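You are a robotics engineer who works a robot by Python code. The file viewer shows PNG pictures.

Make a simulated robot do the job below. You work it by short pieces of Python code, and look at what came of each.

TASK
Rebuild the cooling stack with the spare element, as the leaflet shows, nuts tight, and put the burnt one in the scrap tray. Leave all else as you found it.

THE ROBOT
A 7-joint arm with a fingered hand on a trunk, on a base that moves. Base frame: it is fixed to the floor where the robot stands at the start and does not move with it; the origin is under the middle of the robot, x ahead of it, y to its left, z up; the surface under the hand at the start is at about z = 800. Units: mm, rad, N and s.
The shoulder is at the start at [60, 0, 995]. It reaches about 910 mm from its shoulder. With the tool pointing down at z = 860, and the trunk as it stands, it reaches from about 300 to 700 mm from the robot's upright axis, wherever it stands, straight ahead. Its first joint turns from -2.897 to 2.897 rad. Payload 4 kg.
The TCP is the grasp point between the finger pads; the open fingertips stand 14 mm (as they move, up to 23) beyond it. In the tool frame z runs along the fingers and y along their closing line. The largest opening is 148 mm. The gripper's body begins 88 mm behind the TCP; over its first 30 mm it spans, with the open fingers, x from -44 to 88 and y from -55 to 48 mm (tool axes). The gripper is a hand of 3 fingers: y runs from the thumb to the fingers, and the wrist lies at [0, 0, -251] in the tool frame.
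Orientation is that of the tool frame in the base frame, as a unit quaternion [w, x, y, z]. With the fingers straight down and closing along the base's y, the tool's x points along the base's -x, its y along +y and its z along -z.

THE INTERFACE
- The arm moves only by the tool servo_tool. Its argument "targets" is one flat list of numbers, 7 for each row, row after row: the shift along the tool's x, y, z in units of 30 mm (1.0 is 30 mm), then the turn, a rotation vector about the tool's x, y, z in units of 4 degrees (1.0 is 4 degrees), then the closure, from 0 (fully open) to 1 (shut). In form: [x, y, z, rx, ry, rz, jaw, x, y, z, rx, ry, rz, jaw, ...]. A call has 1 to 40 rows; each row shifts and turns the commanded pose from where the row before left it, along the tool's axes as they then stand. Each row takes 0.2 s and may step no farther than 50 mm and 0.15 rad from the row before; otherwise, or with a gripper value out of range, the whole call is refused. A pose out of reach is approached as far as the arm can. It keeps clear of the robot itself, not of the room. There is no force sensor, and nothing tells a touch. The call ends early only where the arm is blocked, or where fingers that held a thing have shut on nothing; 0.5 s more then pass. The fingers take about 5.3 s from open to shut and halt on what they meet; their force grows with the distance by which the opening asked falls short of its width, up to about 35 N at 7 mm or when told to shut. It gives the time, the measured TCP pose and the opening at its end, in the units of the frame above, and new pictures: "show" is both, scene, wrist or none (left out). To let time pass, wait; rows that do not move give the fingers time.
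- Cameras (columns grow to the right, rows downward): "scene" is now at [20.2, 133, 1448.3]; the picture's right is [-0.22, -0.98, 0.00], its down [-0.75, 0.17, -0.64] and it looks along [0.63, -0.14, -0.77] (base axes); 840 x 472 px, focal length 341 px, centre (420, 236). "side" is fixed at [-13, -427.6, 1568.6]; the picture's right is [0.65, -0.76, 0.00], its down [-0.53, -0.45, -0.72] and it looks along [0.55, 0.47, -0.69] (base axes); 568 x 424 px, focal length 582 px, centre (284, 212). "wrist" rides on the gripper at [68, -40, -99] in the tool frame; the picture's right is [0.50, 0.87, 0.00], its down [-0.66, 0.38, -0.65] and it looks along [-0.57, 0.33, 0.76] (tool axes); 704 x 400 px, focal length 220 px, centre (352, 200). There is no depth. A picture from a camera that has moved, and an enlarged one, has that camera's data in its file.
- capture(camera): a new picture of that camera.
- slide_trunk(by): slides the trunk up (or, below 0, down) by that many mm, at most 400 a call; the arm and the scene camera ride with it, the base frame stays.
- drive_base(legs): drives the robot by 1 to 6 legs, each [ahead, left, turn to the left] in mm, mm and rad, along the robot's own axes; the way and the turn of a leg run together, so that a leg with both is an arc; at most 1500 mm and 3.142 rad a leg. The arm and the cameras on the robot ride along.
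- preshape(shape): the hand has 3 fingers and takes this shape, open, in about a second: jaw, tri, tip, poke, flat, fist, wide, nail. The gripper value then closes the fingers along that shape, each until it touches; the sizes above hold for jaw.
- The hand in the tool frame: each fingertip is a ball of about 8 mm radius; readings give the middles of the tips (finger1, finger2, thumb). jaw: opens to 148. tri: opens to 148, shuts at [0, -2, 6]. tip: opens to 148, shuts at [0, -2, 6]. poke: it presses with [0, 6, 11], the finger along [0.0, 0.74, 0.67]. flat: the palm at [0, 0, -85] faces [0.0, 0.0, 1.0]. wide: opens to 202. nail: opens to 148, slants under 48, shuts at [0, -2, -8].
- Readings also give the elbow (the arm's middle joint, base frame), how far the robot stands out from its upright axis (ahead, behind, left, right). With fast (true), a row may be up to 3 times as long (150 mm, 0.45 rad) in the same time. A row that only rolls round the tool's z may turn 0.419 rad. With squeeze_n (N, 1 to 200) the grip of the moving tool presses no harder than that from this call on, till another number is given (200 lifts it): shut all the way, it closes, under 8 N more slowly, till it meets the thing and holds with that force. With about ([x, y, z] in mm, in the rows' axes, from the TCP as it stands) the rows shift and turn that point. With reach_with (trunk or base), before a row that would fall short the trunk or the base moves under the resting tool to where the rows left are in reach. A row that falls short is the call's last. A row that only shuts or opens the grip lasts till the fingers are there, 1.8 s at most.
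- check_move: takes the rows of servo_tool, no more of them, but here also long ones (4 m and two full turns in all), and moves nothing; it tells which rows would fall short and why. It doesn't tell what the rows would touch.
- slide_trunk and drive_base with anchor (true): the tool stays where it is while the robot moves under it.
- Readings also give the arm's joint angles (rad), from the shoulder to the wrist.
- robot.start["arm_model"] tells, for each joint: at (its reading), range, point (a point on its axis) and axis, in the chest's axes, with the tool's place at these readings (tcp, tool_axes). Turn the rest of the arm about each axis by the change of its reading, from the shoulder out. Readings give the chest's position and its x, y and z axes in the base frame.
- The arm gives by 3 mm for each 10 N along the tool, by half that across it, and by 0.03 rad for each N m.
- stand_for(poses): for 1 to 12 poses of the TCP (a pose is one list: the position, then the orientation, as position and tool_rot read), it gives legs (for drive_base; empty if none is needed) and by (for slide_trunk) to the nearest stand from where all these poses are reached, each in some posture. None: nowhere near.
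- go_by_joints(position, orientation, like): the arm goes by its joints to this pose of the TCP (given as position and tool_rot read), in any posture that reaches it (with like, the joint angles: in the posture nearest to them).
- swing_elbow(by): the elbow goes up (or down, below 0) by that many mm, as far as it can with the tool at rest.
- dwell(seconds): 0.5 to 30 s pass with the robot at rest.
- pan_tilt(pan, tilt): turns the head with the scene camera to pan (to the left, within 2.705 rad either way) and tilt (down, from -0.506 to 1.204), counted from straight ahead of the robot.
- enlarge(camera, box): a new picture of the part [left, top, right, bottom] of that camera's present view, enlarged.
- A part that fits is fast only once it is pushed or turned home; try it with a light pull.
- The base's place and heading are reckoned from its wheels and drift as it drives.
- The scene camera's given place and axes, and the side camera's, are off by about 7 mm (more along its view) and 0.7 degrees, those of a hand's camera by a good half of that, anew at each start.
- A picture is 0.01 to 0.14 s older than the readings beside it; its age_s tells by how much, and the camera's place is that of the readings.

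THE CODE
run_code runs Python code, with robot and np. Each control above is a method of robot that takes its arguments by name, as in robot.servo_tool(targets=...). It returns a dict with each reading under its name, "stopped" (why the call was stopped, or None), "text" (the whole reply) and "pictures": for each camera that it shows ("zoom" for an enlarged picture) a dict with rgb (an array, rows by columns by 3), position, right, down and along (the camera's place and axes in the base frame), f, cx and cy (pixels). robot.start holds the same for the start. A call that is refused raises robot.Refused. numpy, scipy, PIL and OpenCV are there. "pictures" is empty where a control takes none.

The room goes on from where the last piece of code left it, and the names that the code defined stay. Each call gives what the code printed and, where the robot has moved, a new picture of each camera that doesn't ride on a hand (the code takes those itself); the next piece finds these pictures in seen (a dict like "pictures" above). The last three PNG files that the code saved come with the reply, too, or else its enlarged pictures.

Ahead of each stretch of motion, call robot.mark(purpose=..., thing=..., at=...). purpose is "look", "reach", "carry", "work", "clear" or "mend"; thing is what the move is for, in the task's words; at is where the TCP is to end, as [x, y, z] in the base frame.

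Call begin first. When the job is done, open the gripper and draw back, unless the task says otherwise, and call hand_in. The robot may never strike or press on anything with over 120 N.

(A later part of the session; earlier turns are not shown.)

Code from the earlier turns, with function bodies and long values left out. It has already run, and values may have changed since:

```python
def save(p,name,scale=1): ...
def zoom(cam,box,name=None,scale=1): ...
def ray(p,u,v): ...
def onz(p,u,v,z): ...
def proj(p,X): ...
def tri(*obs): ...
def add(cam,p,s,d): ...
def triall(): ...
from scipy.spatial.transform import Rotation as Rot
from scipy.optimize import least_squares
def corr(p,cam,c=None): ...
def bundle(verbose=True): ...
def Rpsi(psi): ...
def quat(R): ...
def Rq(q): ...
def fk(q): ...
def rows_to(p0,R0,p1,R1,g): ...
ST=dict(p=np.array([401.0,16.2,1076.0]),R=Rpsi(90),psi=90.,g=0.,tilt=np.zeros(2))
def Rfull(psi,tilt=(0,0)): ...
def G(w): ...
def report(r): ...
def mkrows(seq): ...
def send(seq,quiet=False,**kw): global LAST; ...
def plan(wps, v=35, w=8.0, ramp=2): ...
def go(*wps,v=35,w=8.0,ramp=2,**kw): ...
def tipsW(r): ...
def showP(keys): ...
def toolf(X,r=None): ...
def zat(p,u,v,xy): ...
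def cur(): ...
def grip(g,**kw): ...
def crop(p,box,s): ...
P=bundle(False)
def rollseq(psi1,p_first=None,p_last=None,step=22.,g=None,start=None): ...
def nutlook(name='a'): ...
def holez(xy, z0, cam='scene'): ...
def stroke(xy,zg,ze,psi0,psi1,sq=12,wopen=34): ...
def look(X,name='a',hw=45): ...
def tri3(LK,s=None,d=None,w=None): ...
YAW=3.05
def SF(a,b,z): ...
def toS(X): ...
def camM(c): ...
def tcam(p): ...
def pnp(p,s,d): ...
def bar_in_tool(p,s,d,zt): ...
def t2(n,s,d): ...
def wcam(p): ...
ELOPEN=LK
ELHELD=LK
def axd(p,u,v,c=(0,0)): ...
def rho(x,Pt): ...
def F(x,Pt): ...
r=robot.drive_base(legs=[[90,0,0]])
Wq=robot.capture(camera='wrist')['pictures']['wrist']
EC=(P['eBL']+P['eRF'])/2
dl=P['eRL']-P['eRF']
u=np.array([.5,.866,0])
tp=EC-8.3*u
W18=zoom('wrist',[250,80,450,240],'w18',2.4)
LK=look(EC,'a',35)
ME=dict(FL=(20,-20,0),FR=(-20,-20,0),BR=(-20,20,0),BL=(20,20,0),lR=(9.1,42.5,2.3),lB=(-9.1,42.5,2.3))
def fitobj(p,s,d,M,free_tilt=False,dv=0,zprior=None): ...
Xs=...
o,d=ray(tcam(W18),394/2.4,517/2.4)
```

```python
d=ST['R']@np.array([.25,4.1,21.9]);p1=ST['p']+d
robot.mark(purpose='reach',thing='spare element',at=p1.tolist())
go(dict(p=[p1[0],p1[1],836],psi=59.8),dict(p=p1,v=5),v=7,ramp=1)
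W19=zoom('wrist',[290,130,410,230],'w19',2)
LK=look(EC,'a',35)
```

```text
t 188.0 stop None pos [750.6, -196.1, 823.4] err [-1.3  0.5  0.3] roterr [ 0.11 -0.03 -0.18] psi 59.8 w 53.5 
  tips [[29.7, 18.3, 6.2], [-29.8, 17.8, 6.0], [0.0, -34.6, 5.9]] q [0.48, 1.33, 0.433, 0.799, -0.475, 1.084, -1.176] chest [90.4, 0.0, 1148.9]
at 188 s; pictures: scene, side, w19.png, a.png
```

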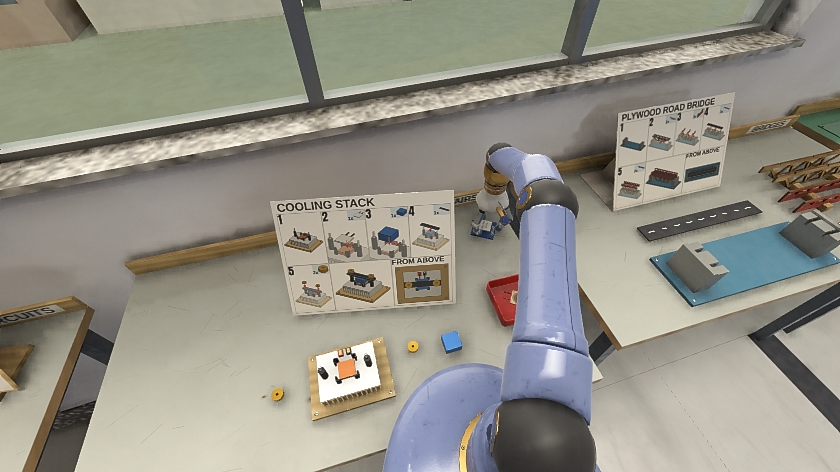

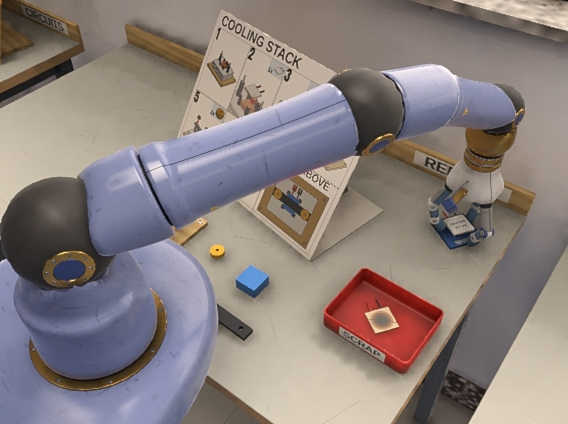

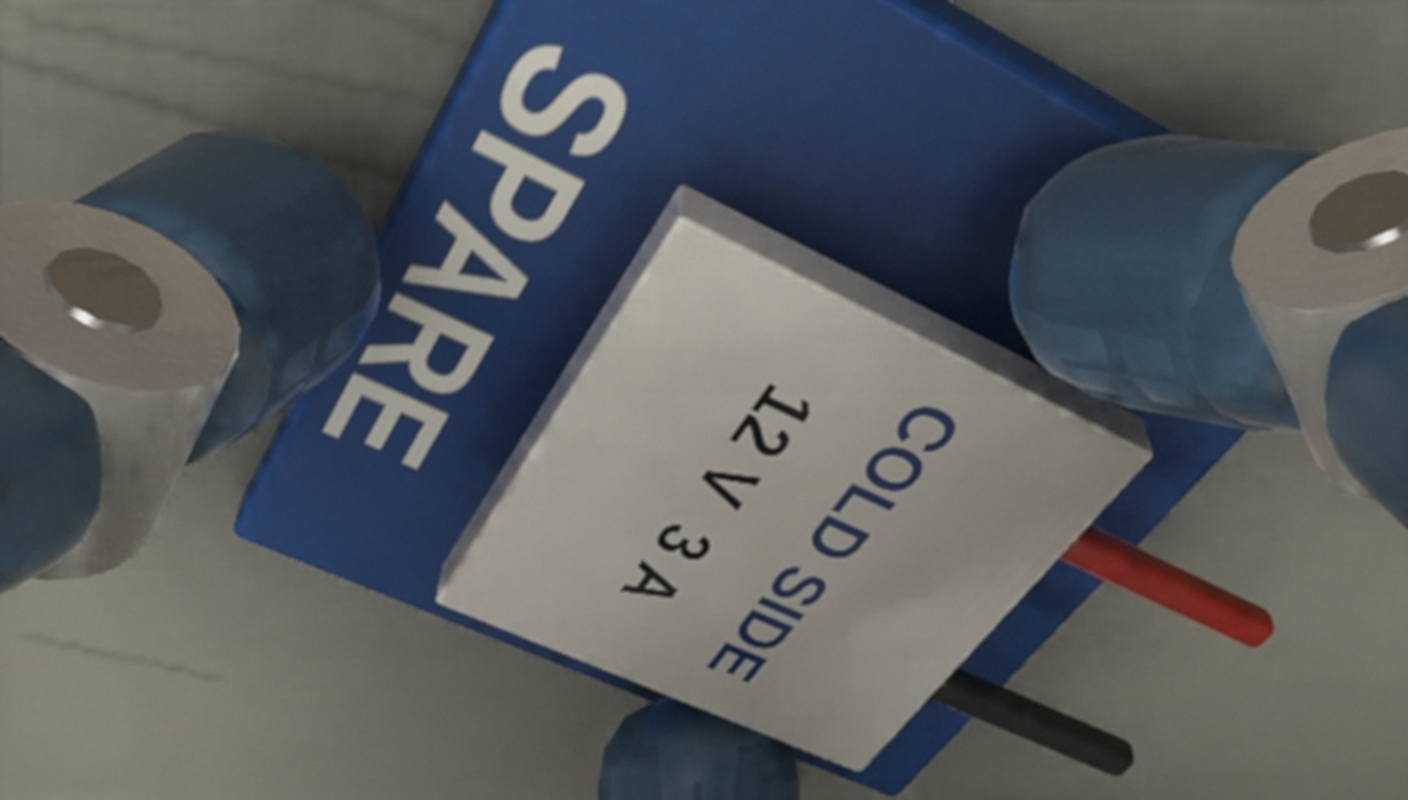

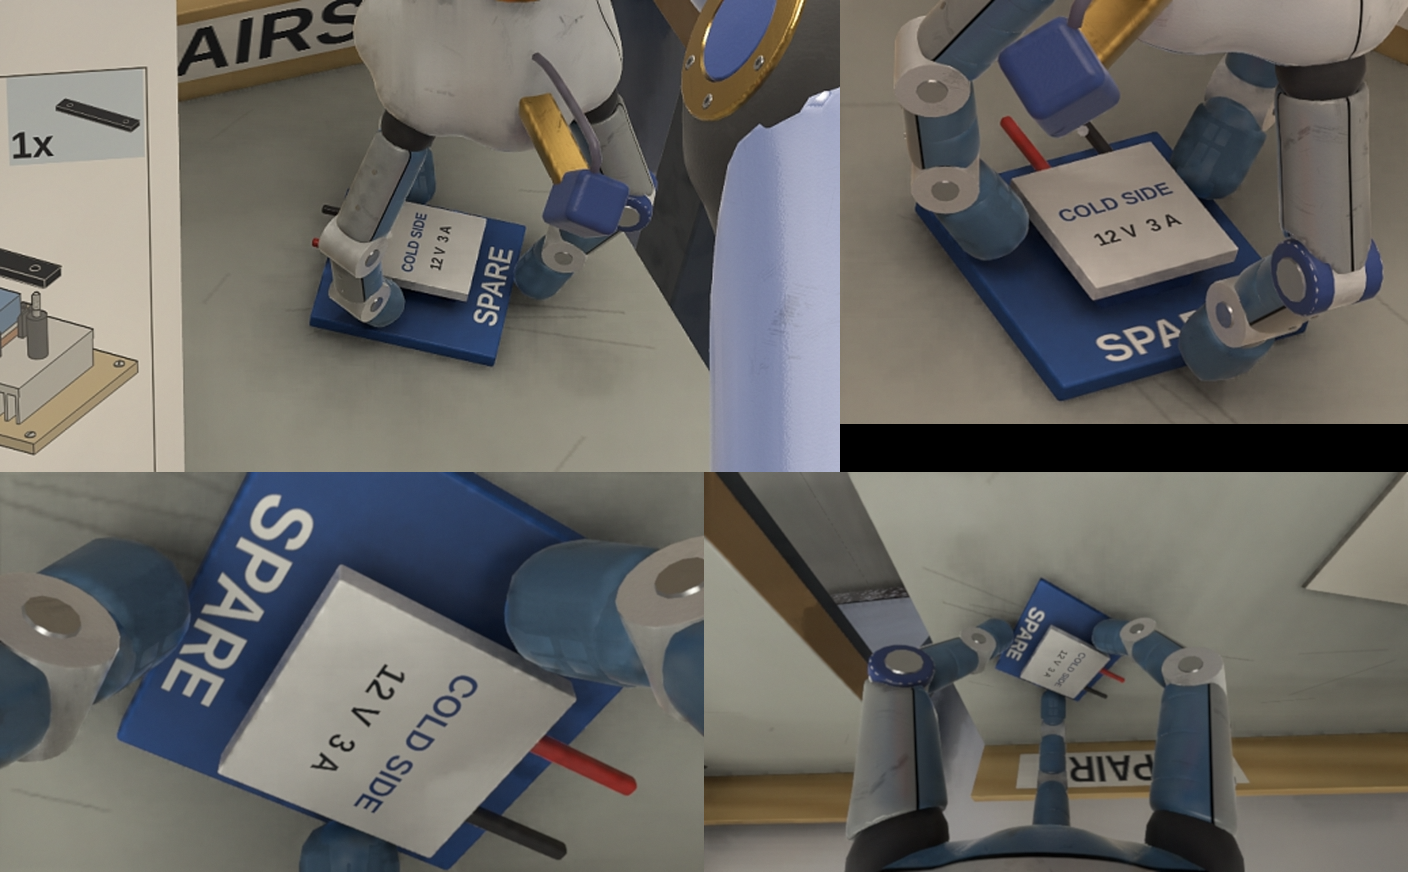

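```python
x=fitobj(W19,2,dict(FL=(682,217),FR=(436,601),BR=(860,772),BL=(1153,456)),ME)
assert abs(x[0])<1.3 and 2.8<x[2]<5.2
grip(1,squeeze_n=8)
W20=zoom('wrist',[290,130,410,230],'w20',2)
LK=look(EC,'a',35)
```

```text
pos [0.48 7.11 3.55] rot [ 0.    0.   -0.01] res 0.6
t 190.2 stop None pos [750.5, -196.0, 823.3] err [-1.4  0.6  0.2] roterr [ 0.08 -0.14 -0.18] psi 59.8 w 29.9 
  tips [[26.8, 14.2, 4.5], [-24.0, 14.0, 4.7], [0.2, -12.1, 3.7]] q [0.48, 1.33, 0.433, 0.799, -0.476, 1.082, -1.176] chest [90.4, 0.1, 1148.9]
at 190 s; pictures: scene, side, w20.png, a.png
```

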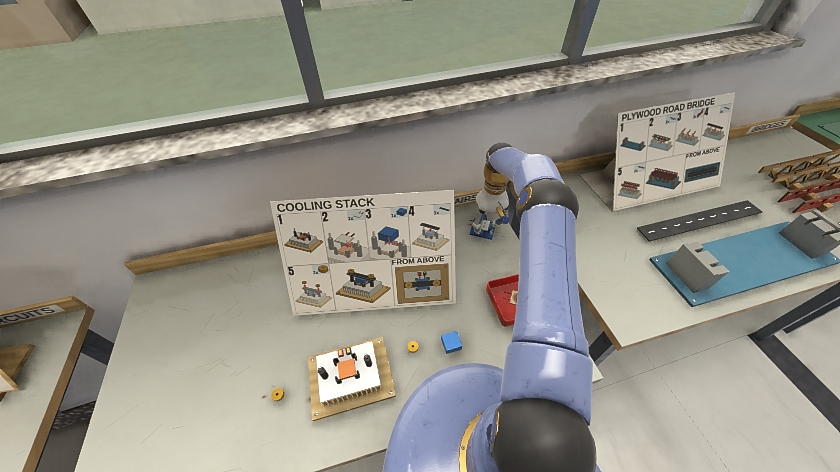

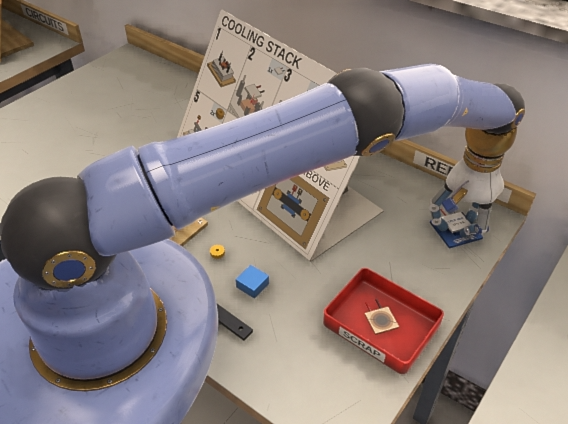

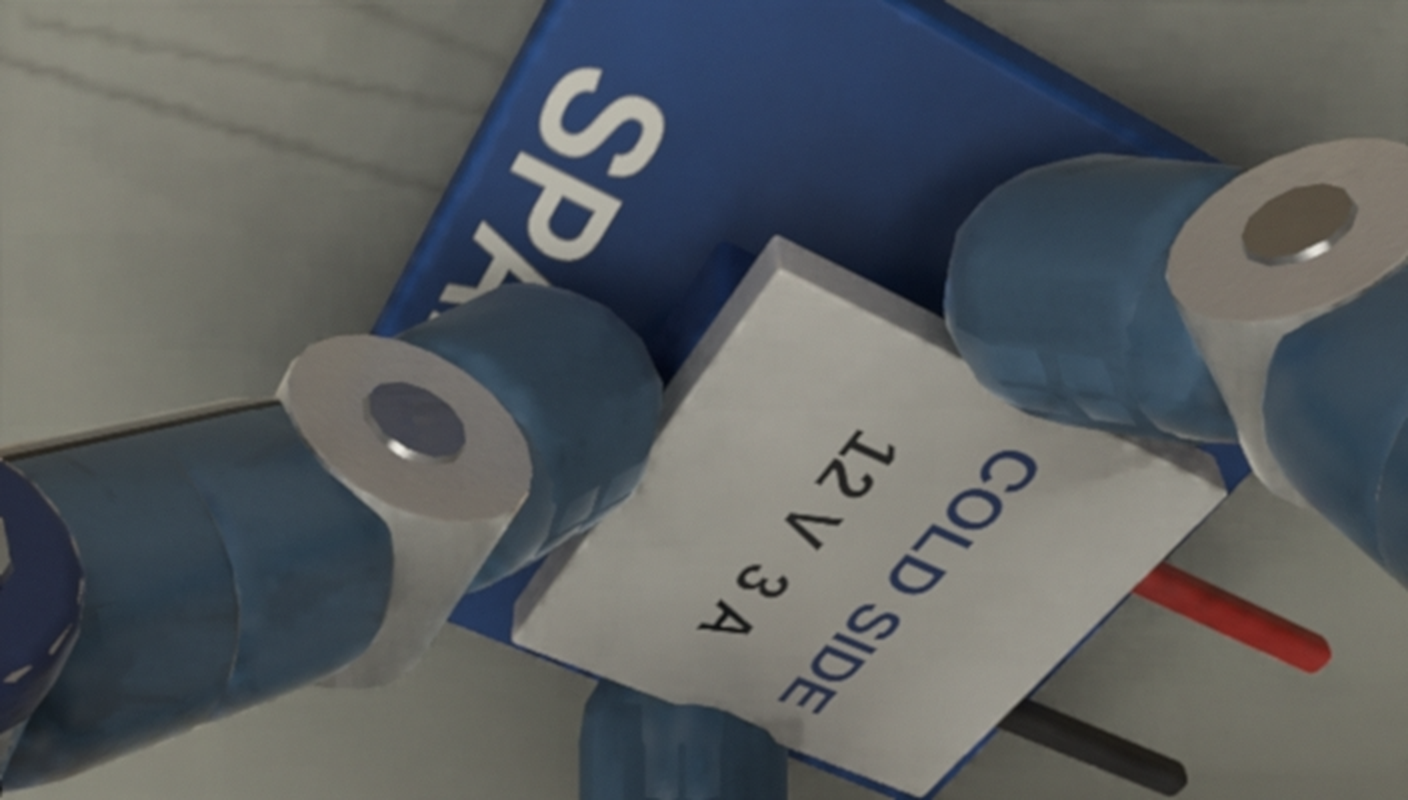

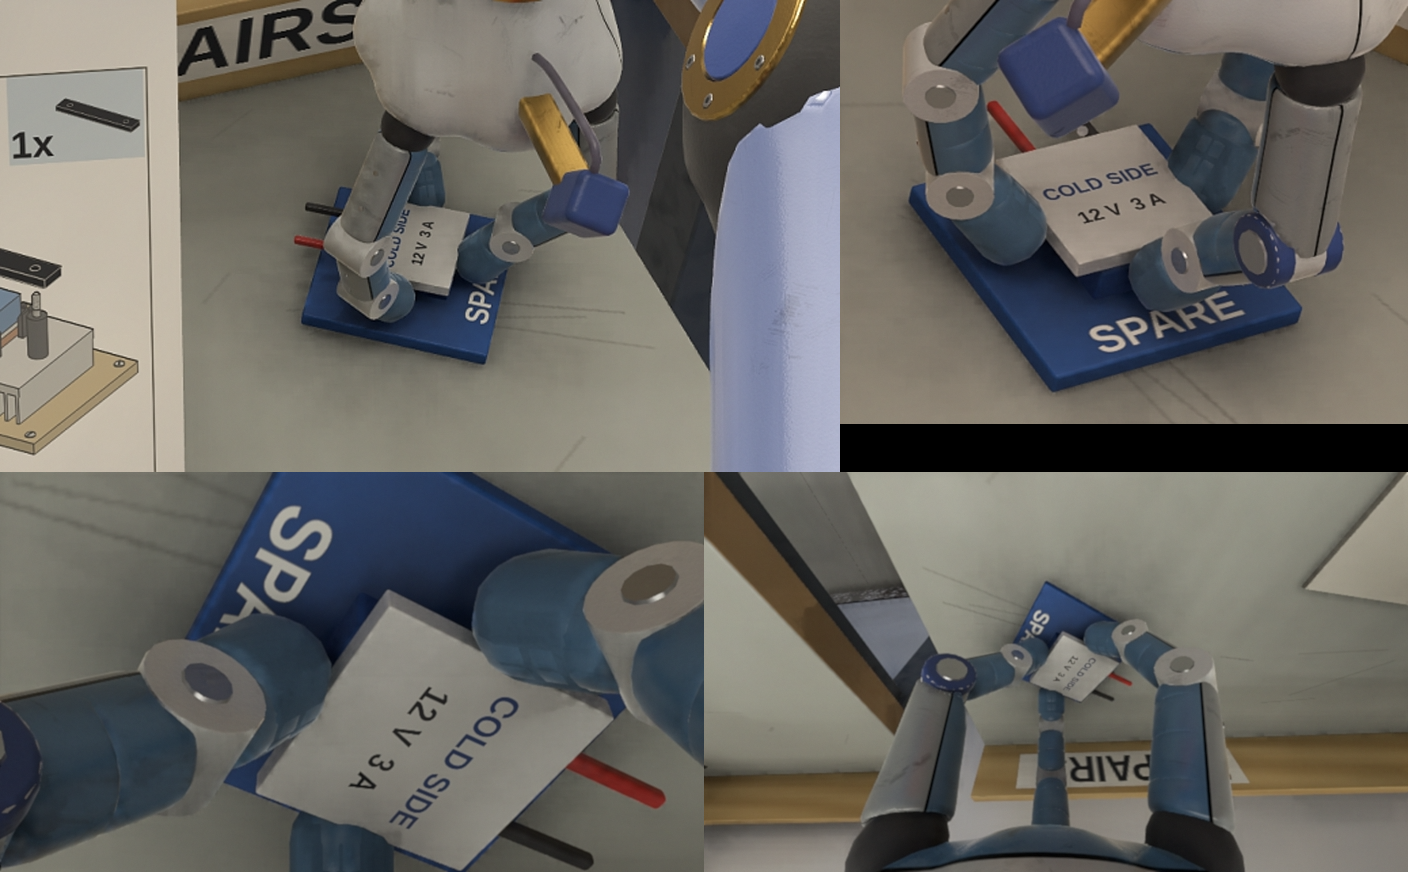

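```python
x=fitobj(W20,2,dict(FL=(778,266),FR=(511,640),BR=(921,797),BL=(1227,494)),ME,True)
p1=ST['p']+ST['R']@np.array([x[0],x[1]-8.0,-.7])
robot.mark(purpose='mend',thing='spare element',at=p1.tolist())
grip(G(53),quiet=True)
go(dict(p=p1),v=5,ramp=0)
W19=zoom('wrist',[290,130,410,230],'w19',2)
```

```text
pos [ 1.01 13.72  2.49] rot [2.25 0.13 0.9 ] res 0.5
t 192.4 stop None pos [754.4, -190.9, 823.9] err [0.5 0.3 0.1] roterr [ 0.08 -0.14 -0.18] psi 59.8 w 53.9 
  tips [[29.7, 17.0, 6.6], [-29.7, 16.9, 5.9], [0.8, -34.4, 6.0]] q [0.469, 1.332, 0.433, 0.794, -0.475, 1.087, -1.169] chest [90.4, 0.2, 1148.9]
at 192 s; pictures: scene, side, w19.png
```

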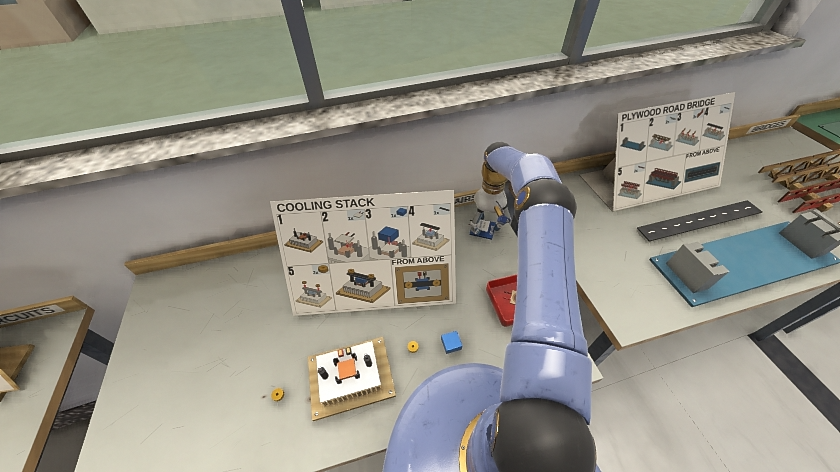

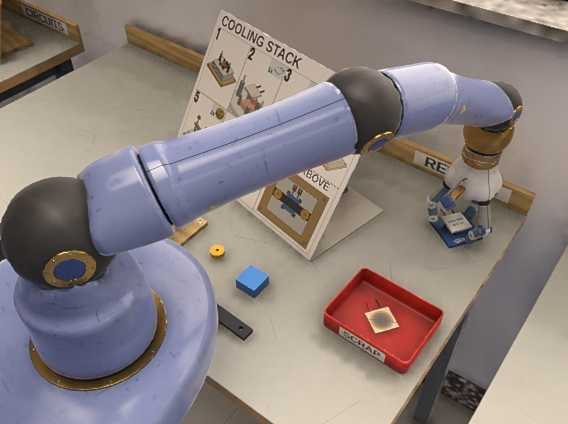

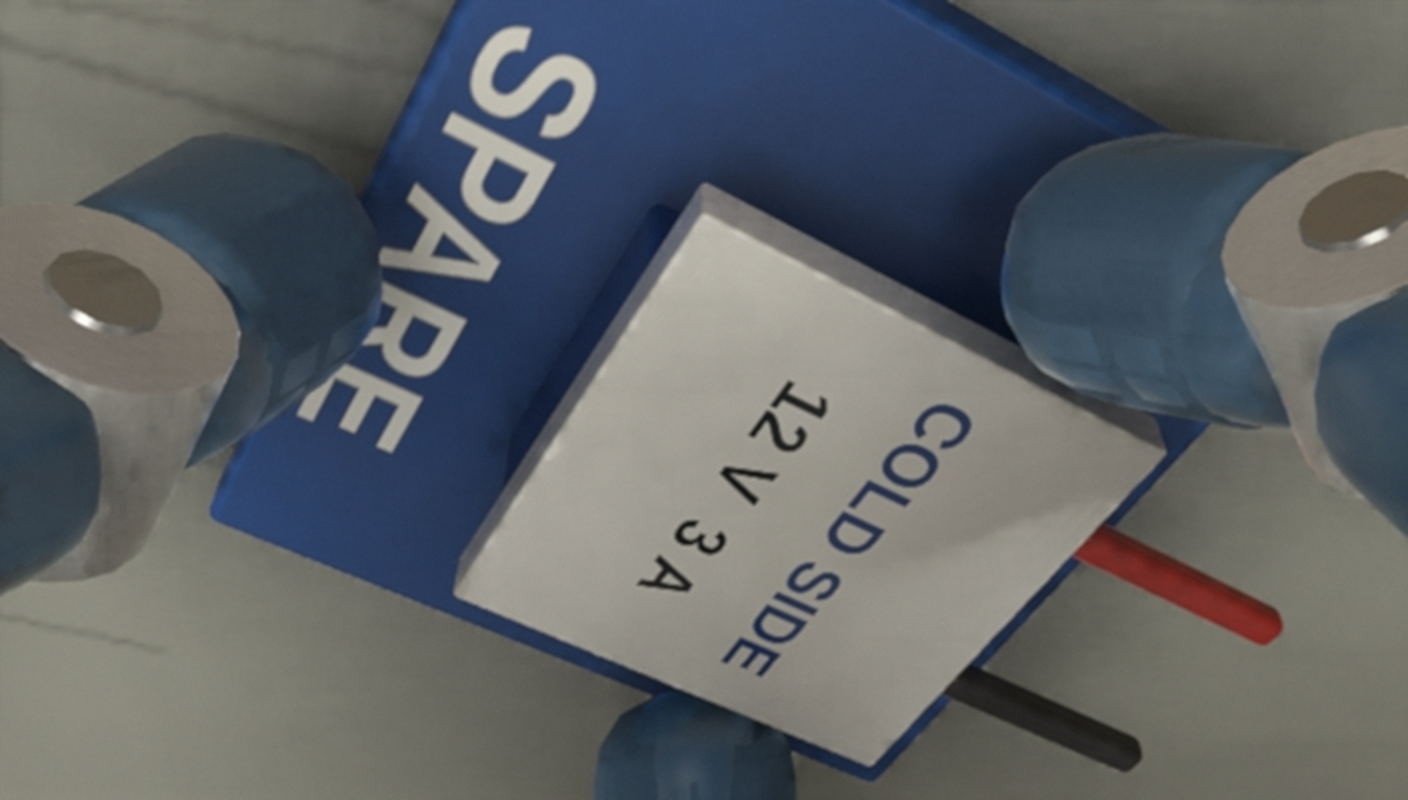

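```python
x=fitobj(W19,2,dict(FL=(704,213),FR=(453,595),BR=(874,766),BL=(1167,452)),ME)
grip(G(22),squeeze_n=8)
W20=zoom('wrist',[290,130,410,230],'w20',2)
```

```text
pos [0.9  8.39 4.52] rot [0.   0.   0.19] res 1.0
t 193.6 stop None pos [754.2, -191.2, 823.7] err [ 0.3 -0.  -0.1] roterr [ 0.08 -0.14 -0.18] psi 59.8 w 41.8 
  tips [[26.2, 11.3, 5.0], [-26.6, 11.5, 4.9], [-0.3, -22.4, 2.7]] q [0.469, 1.332, 0.433, 0.794, -0.475, 1.087, -1.169] chest [90.4, 0.1, 1148.9]
at 194 s; pictures: scene, side, w20.png
```

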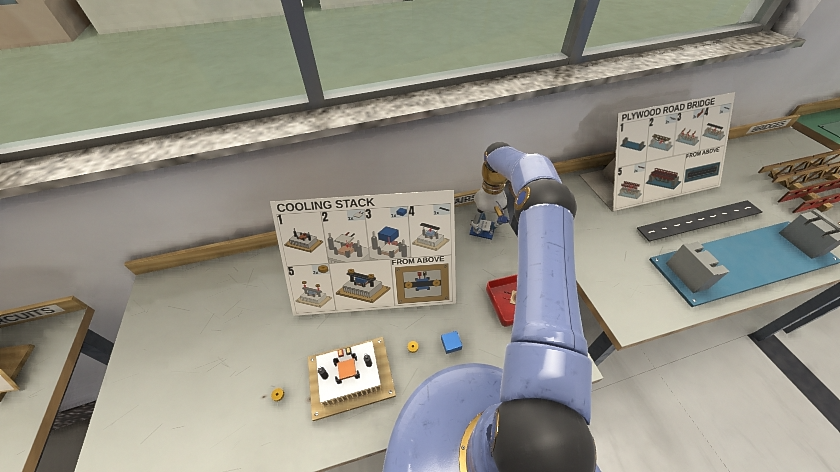

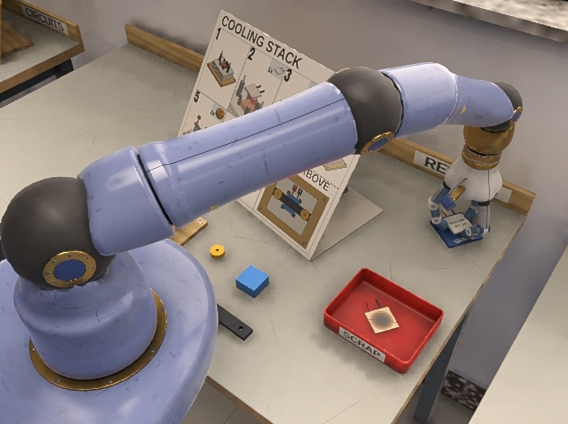

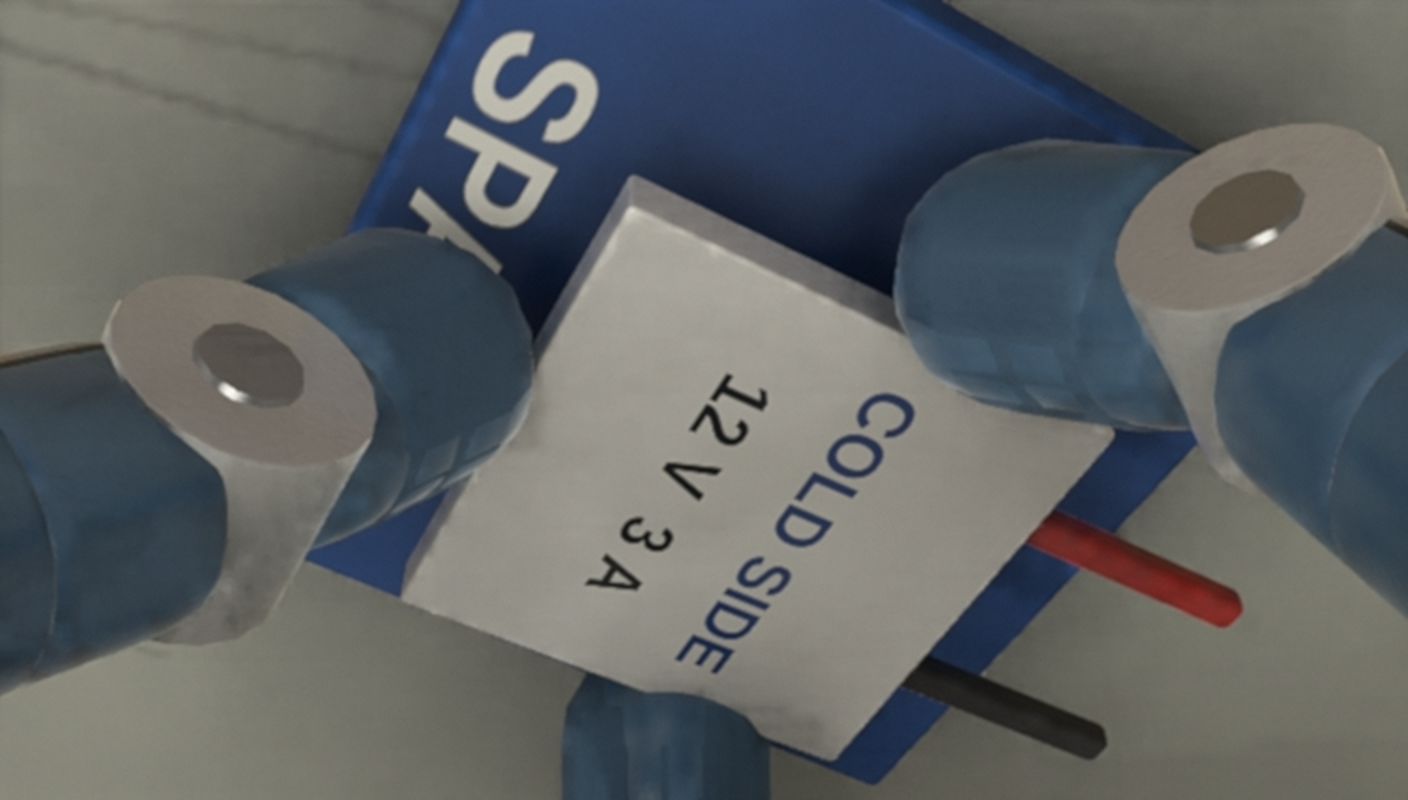

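```python
x=fitobj(W20,2,dict(FL=(631,206),FR=(400,597),BR=(834,761),BL=(1115,434)),ME,True)
robot.mark(purpose='carry',thing='spare element',at=SF(-8,0,861.5).tolist())
go(dict(p=ST['p']+[0,0,7]),v=4,ramp=1)
W20=zoom('wrist',[290,130,410,230],'w20',2)
LK=look(EC,'a',35)
```

```text
pos [0.16 4.   3.4 ] rot [ 0.92  0.04 -1.11] res 0.6
t 194.5 stop None pos [751.5, -190.0, 830.6] err [-2.4  1.2 -0.2] roterr [ 0.08 -0.14 -0.18] psi 59.8 w 41.7 
  tips [[24.2, 11.1, 4.4], [-26.1, 10.5, 4.9], [-0.3, -22.4, 2.7]] q [0.471, 1.314, 0.435, 0.81, -0.473, 1.091, -1.166] chest [90.3, 0.1, 1148.9]
at 194 s; pictures: scene, side, w20.png, a.png
```

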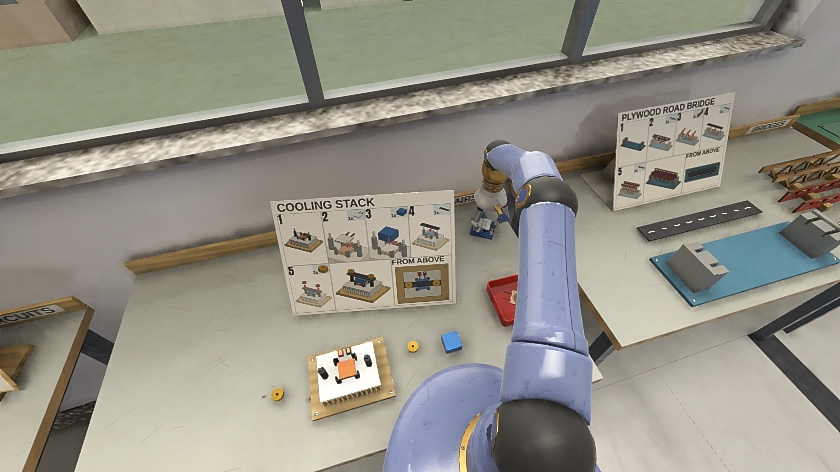

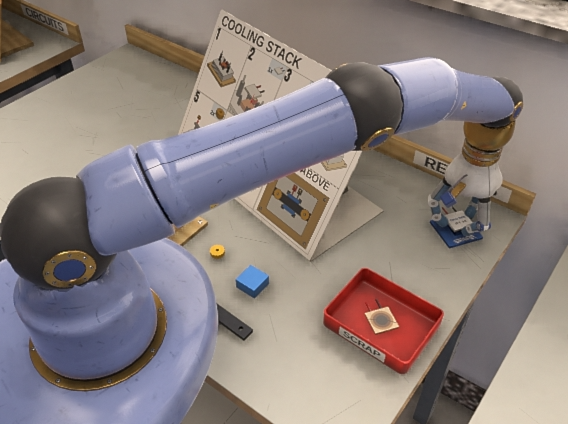

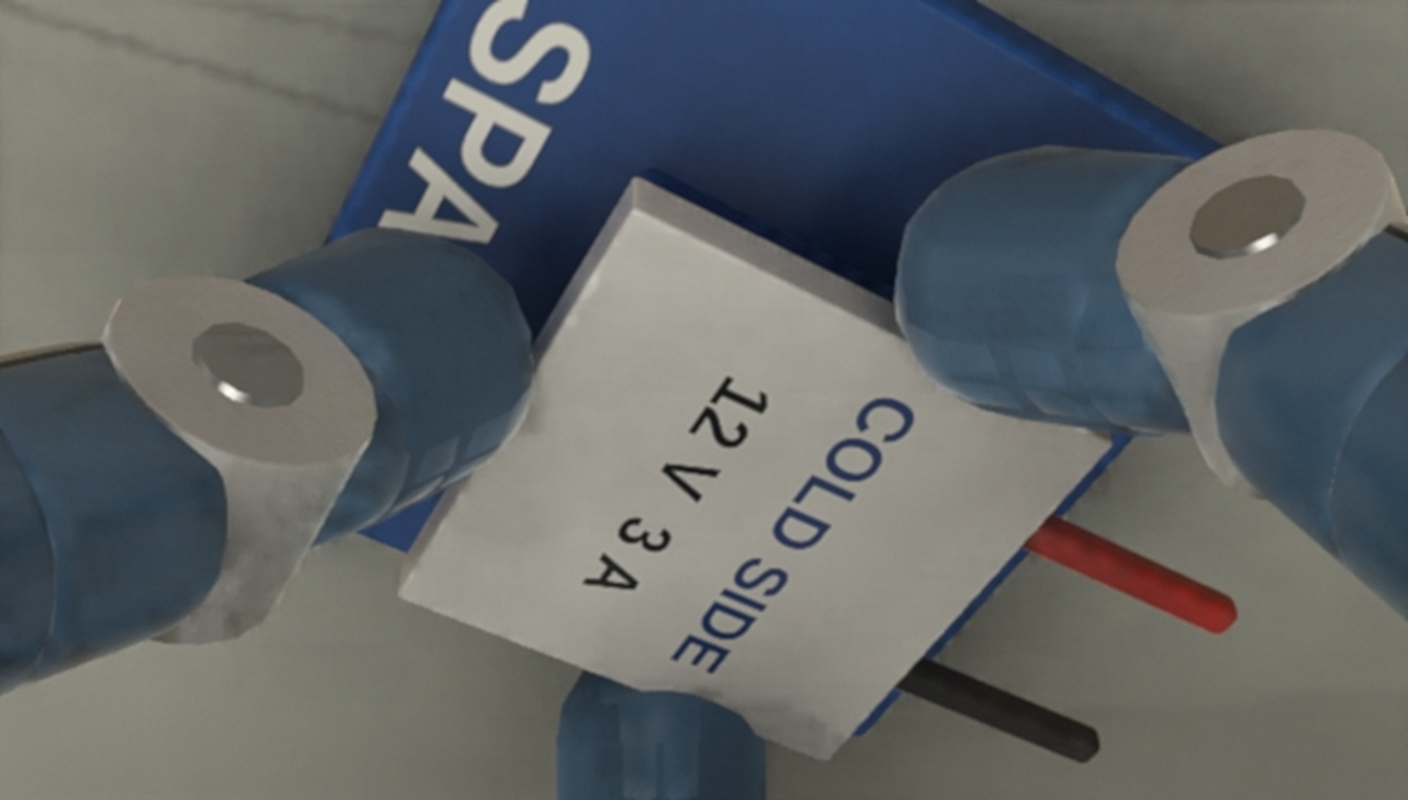

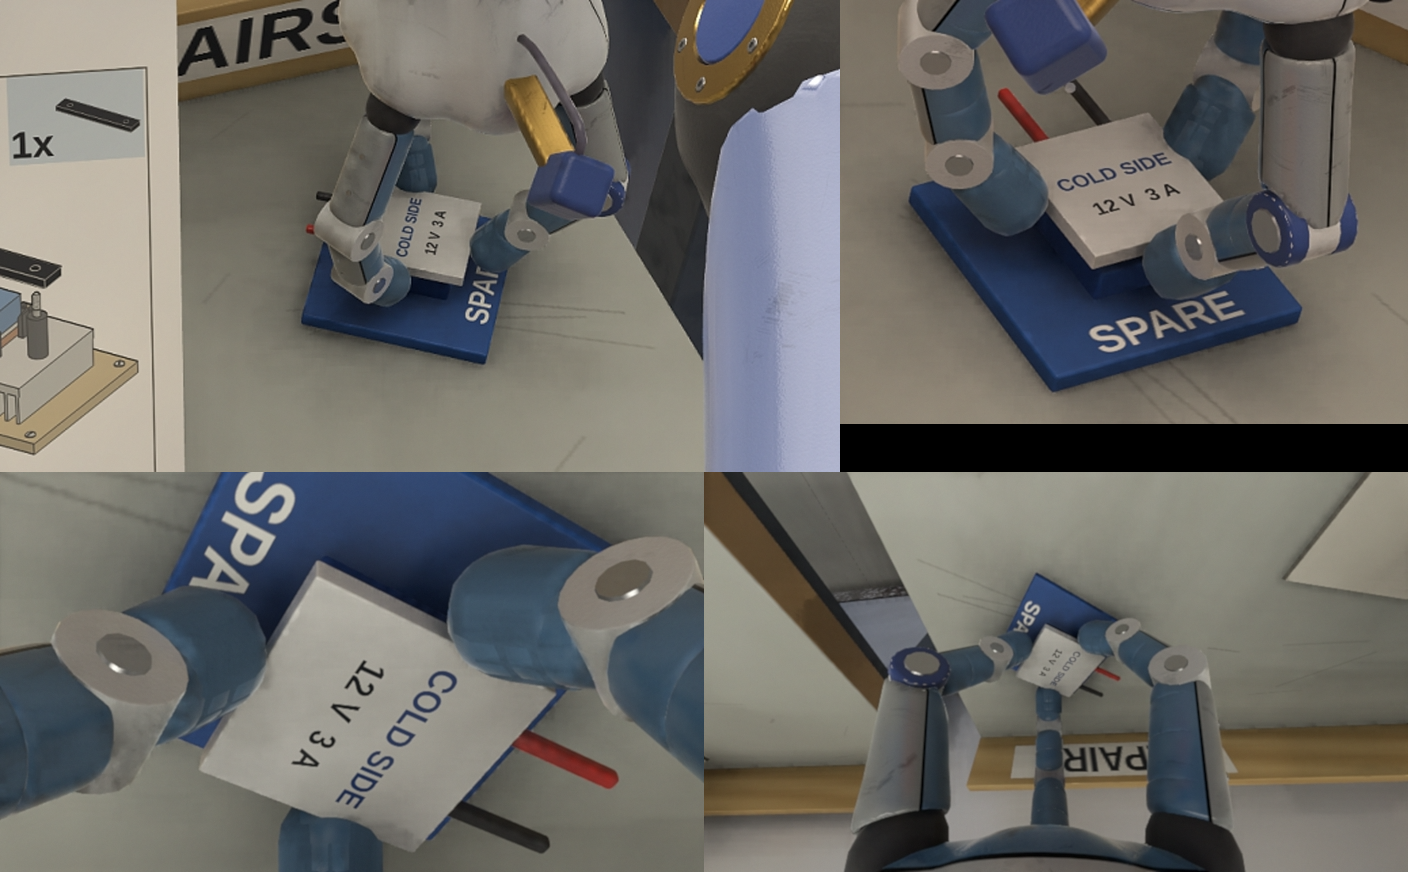

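```python
go(dict(p=ST['p']+[-4,0,25],v=14),dict(p=[680,-190,905],psi=55),dict(p=[590,-170,935],psi=45),v=30,ramp=2)
r=robot.drive_base(legs=[[-90,0,0]]);print(r['text']);LAST=r
assert not r['stopped']
ST['p']=(ST['p']+[-90,0,0]+np.array(r['position']))/2
go(dict(p=[430,-20,945],psi=28),dict(p=[397,200,945],psi=8),dict(p=SF(-4.7,0,925),psi=2.5),dict(p=SF(-4.7,0,888),v=12),v=32,ramp=3)
W21=zoom('wrist',[180,0,520,280],'w21',2.4)
W22=zoom('wrist',[290,130,410,230],'w22',2)
LK=look(SF(0,0,870),'a',32)
```

```text
t 196.9 stop None pos [587.8, -169.4, 935.4] err [-2.2  0.6  0.4] roterr [ 0.36 -0.03 -0.03] psi 45.0 w 41.0 
  tips [[24.2, 11.1, 4.4], [-26.1, 10.5, 4.9], [0.0, -22.5, 4.0]] q [0.71, 0.67, 0.447, 1.778, -0.38, 0.782, -0.857] chest [90.4, 0.1, 1148.9]
time_s: 198.4
position: [498.6, -171.7, 934.9]
tool_rot: [-0.002, 0.384, 0.923, 0.004]
grip_width: 41.0
shape: jaw
fingertips: [[26.1, 11.2, 4.7], [-24.4, 12.3, 5.7], [0.0, -22.5, 4.0]]
joint angles: [0.71, 0.67, 0.447, 1.775, -0.38, 0.784, -0.859]
elbow: [246.0, -139.2, 1394.9]
trunk travel left (down, up): [-584.0, 6.0]
robot x, y, heading: [-1.9, 1.5, -0.005]
stands out: [568.0, 285.0, 323.0, 262.0]
chest position: [-0.7, 0.2, 1148.9]
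chest axes: [[1.0, -0.0016, -0.0004], [0.0016, 1.0, 0.0], [0.0004, 0.0, 1.0]]
head pan, tilt: [-0.222, 0.874]
t 202.9 stop None pos [392.7, 253.2, 891.8] err [1.1 0.7 3.8] roterr [ 0.24 -0.08  0.09] psi 2.5 w 41.1 
  tips [[24.9, 11.4, 4.3], [-25.7, 11.4, 5.1], [0.0, -22.5, 4.0]] q [-0.41, 0.628, 0.29, 2.005, -0.323, 0.546, 0.881] chest [-0.7, 0.4, 1148.7]
at 203 s; pictures: scene, side, w21.png, w22.png, a.png
```

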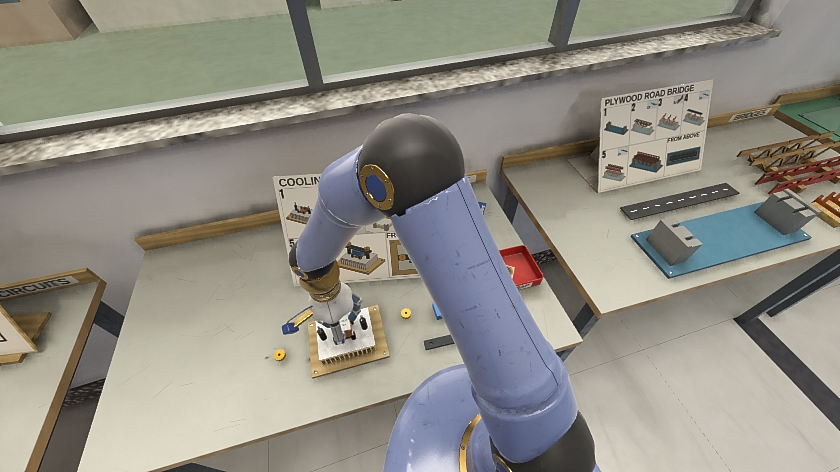

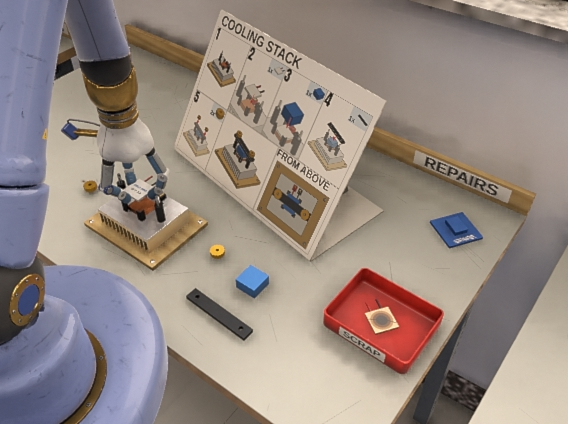

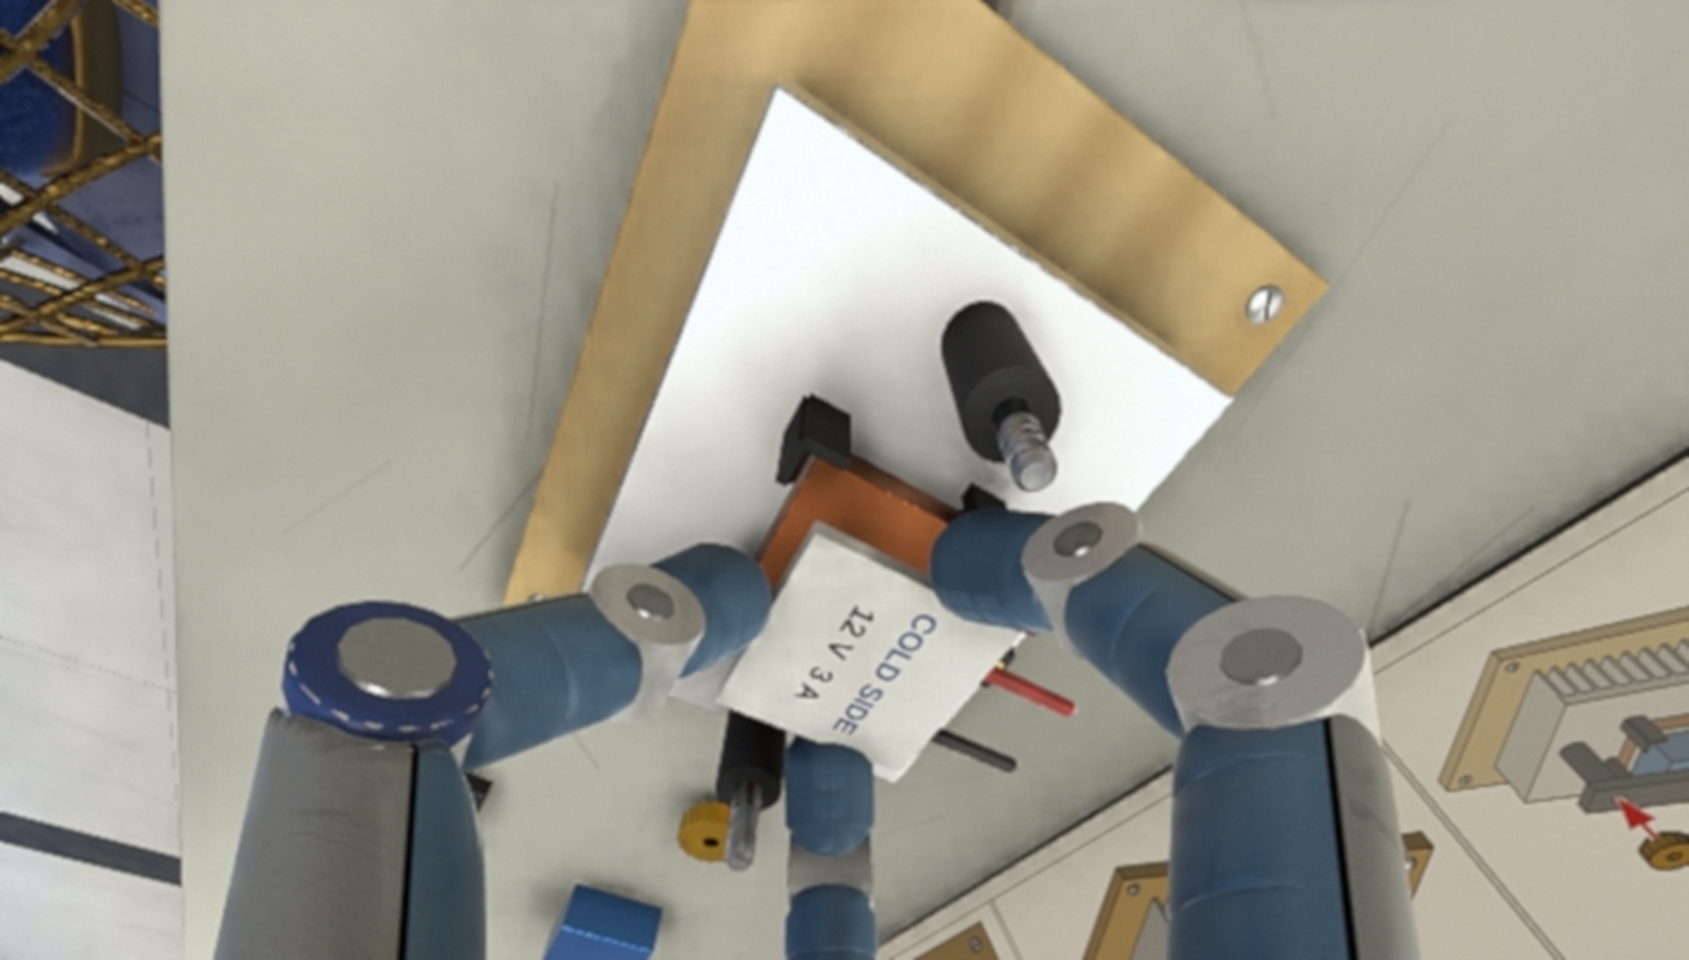

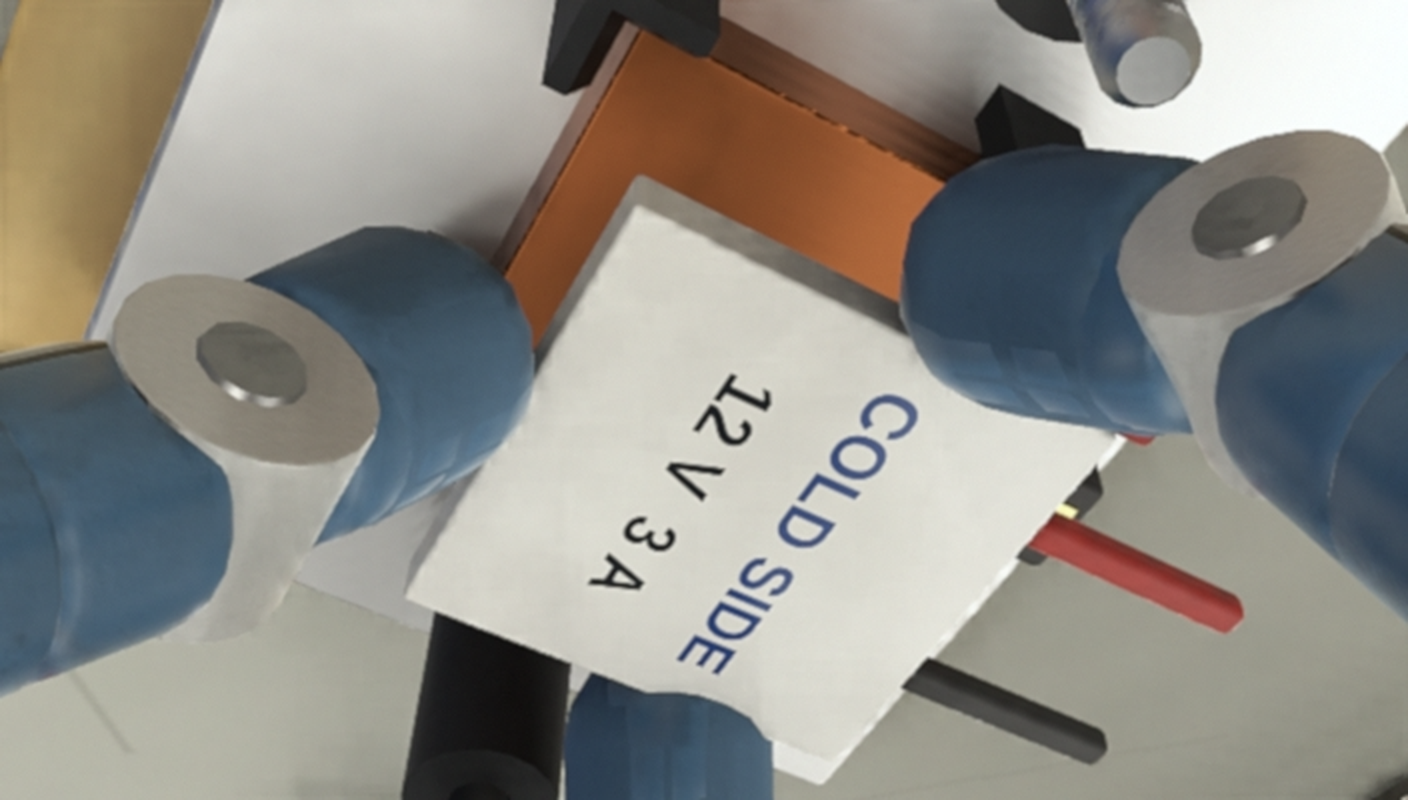

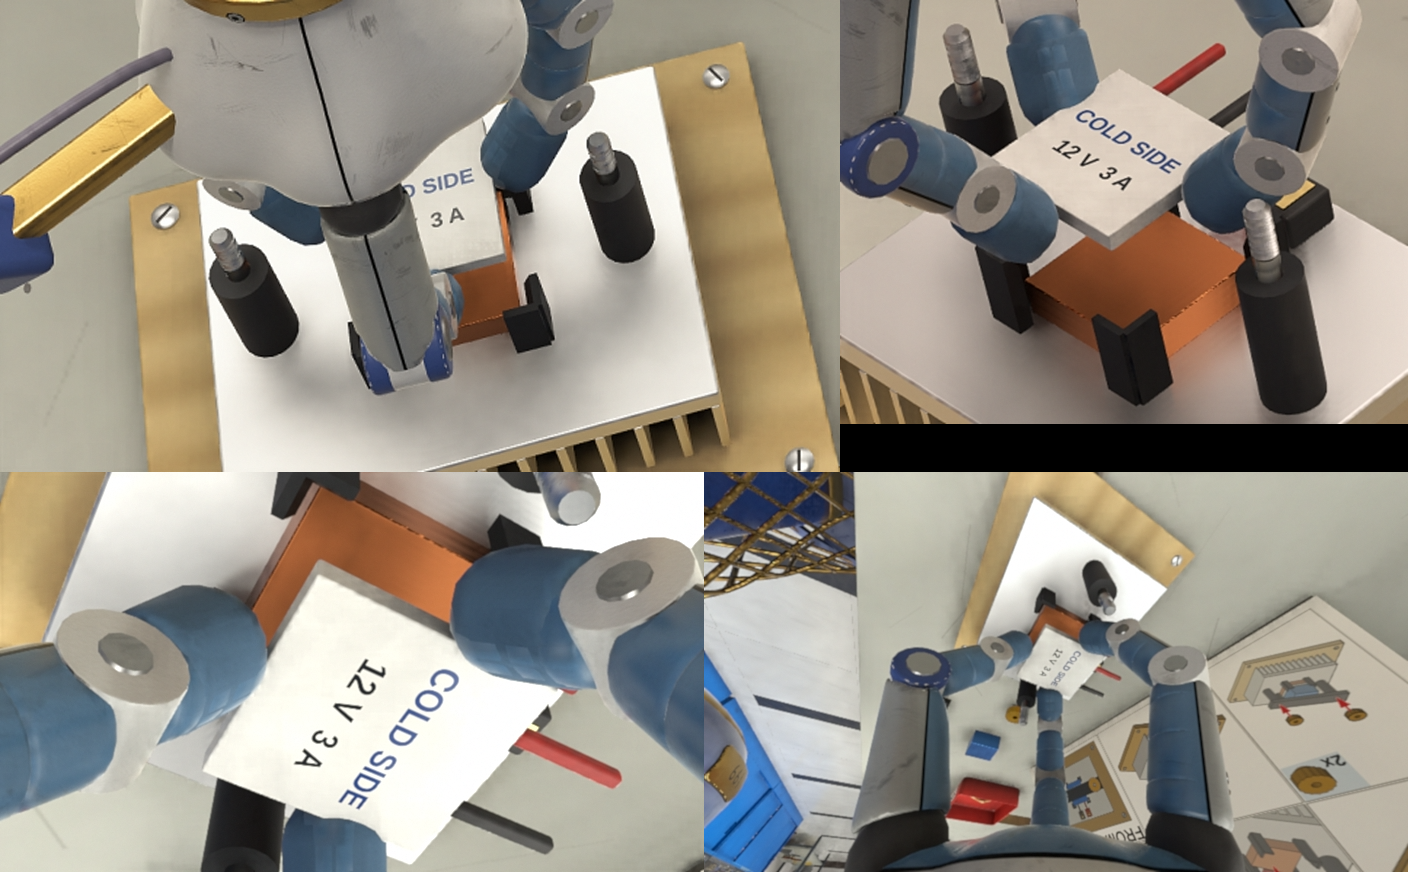

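```python
def conv(p_from,s_from,uv,p_to,s_to):
    return ((np.array(uv)/s_from-[p_from['cx'],p_from['cy']])/p_from['f']*p_to['f']+[p_to['cx'],p_to['cy']])*s_to
c,t,R=pnp(W21,2.4,dict(studL=conv(W22,2,(1153,72),W21,2.4),studR=(739,863),hsFL=(778,86),hsBL=(1235,399),hsBR=conv(W22,2,(820,785),W21,2.4),scBL=(1264,303),bBL=(1330,287)))
x=fitobj(W22,2,dict(FL=(637,205),FR=(405,596),BR=(832,760)),ME)
def objS(x,t,R):
    Ro=R@Rot.from_rotvec(x[3:]).as_matrix();e=np.degrees(Rot.from_matrix(Ro@Rpsi(YAW).T).as_rotvec());q=toS(t+R@x[:3]);print('obj in S',q.round(2),'rot',e.round(2));return q,e
objS(x,t,R)
x=fitobj(W22,2,dict(FL=(637,205),FR=(405,596),BR=(832,760),lR=(1237,616),lB=(1101,748)),ME,True)
objS(x,t,R)
d_=corr(LK[1],'side')
for z in (887,888): print([toS(onz(d_,u-840,v,z)).round(1) for u,v in [(1109,236),(1117,69),(993,159),(1230,133)]])
```

```text
pnp res 2.9 TCP(S) [ -3.    0.6 891.8] cmd(S) [ -4.7  -0.  888. ] roterr [ 0.18  0.05 -0.1 ]
pos [-0.43  4.53  4.3 ] rot [ 0.01 -0.   -0.8 ] res 1.0
obj in S [  1.56   0.16 887.52] rot [0.18 0.05 0.15]
pos [-1.19  4.83  5.53] rot [ 0.83 -1.33 -0.52] res 1.7
obj in S [  1.85  -0.6  886.3 ] rot [-1.19  0.81 -0.13]
[array([-17.9, -18.2, 887. ]), array([ 21.4,  21.9, 887. ]), array([-16.3,  21.1, 887. ]), array([ 21.7, -14.5, 887. ])]
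[array([-18.5, -19.1, 888. ]), array([ 20.7,  20.9, 888. ]), array([-16.9,  20.1, 888. ]), array([ 21.1, -15.4, 888. ])]
at 203 s; pictures: none, as the robot has not moved
```

```python
ST['p']=SF(-3.2,.9,892.3);ST['R']=Rot.from_rotvec(np.radians([.28,-.03,0])).as_matrix()@Rpsi(ST['psi'])
robot.mark(purpose='carry',thing='spare element',at=SF(-4.9,.25,861.5).tolist())
go(dict(p=SF(-4.9,.25,886),psi=2.4),dict(p=SF(-4.9,.25,874.5)),v=5,ramp=1)
W21=zoom('wrist',[180,0,520,280],'w21',2.4)
W22=zoom('wrist',[290,130,410,230],'w22',2)
LK=look(SF(0,0,865),'a',32)
```

```text
t 204.3 stop None pos [390.0, 252.2, 873.8] err [-1.4 -0.6 -0.7] roterr [ 0.33 -0.16  0.19] psi 2.4 w 41.1 
  tips [[24.9, 11.4, 4.3], [-25.7, 11.4, 5.1], [0.0, -22.5, 4.0]] q [-0.431, 0.668, 0.265, 2.011, -0.34, 0.497, 0.897] chest [-0.7, 0.4, 1148.7]
at 204 s; pictures: scene, side, w21.png, w22.png, a.png
```

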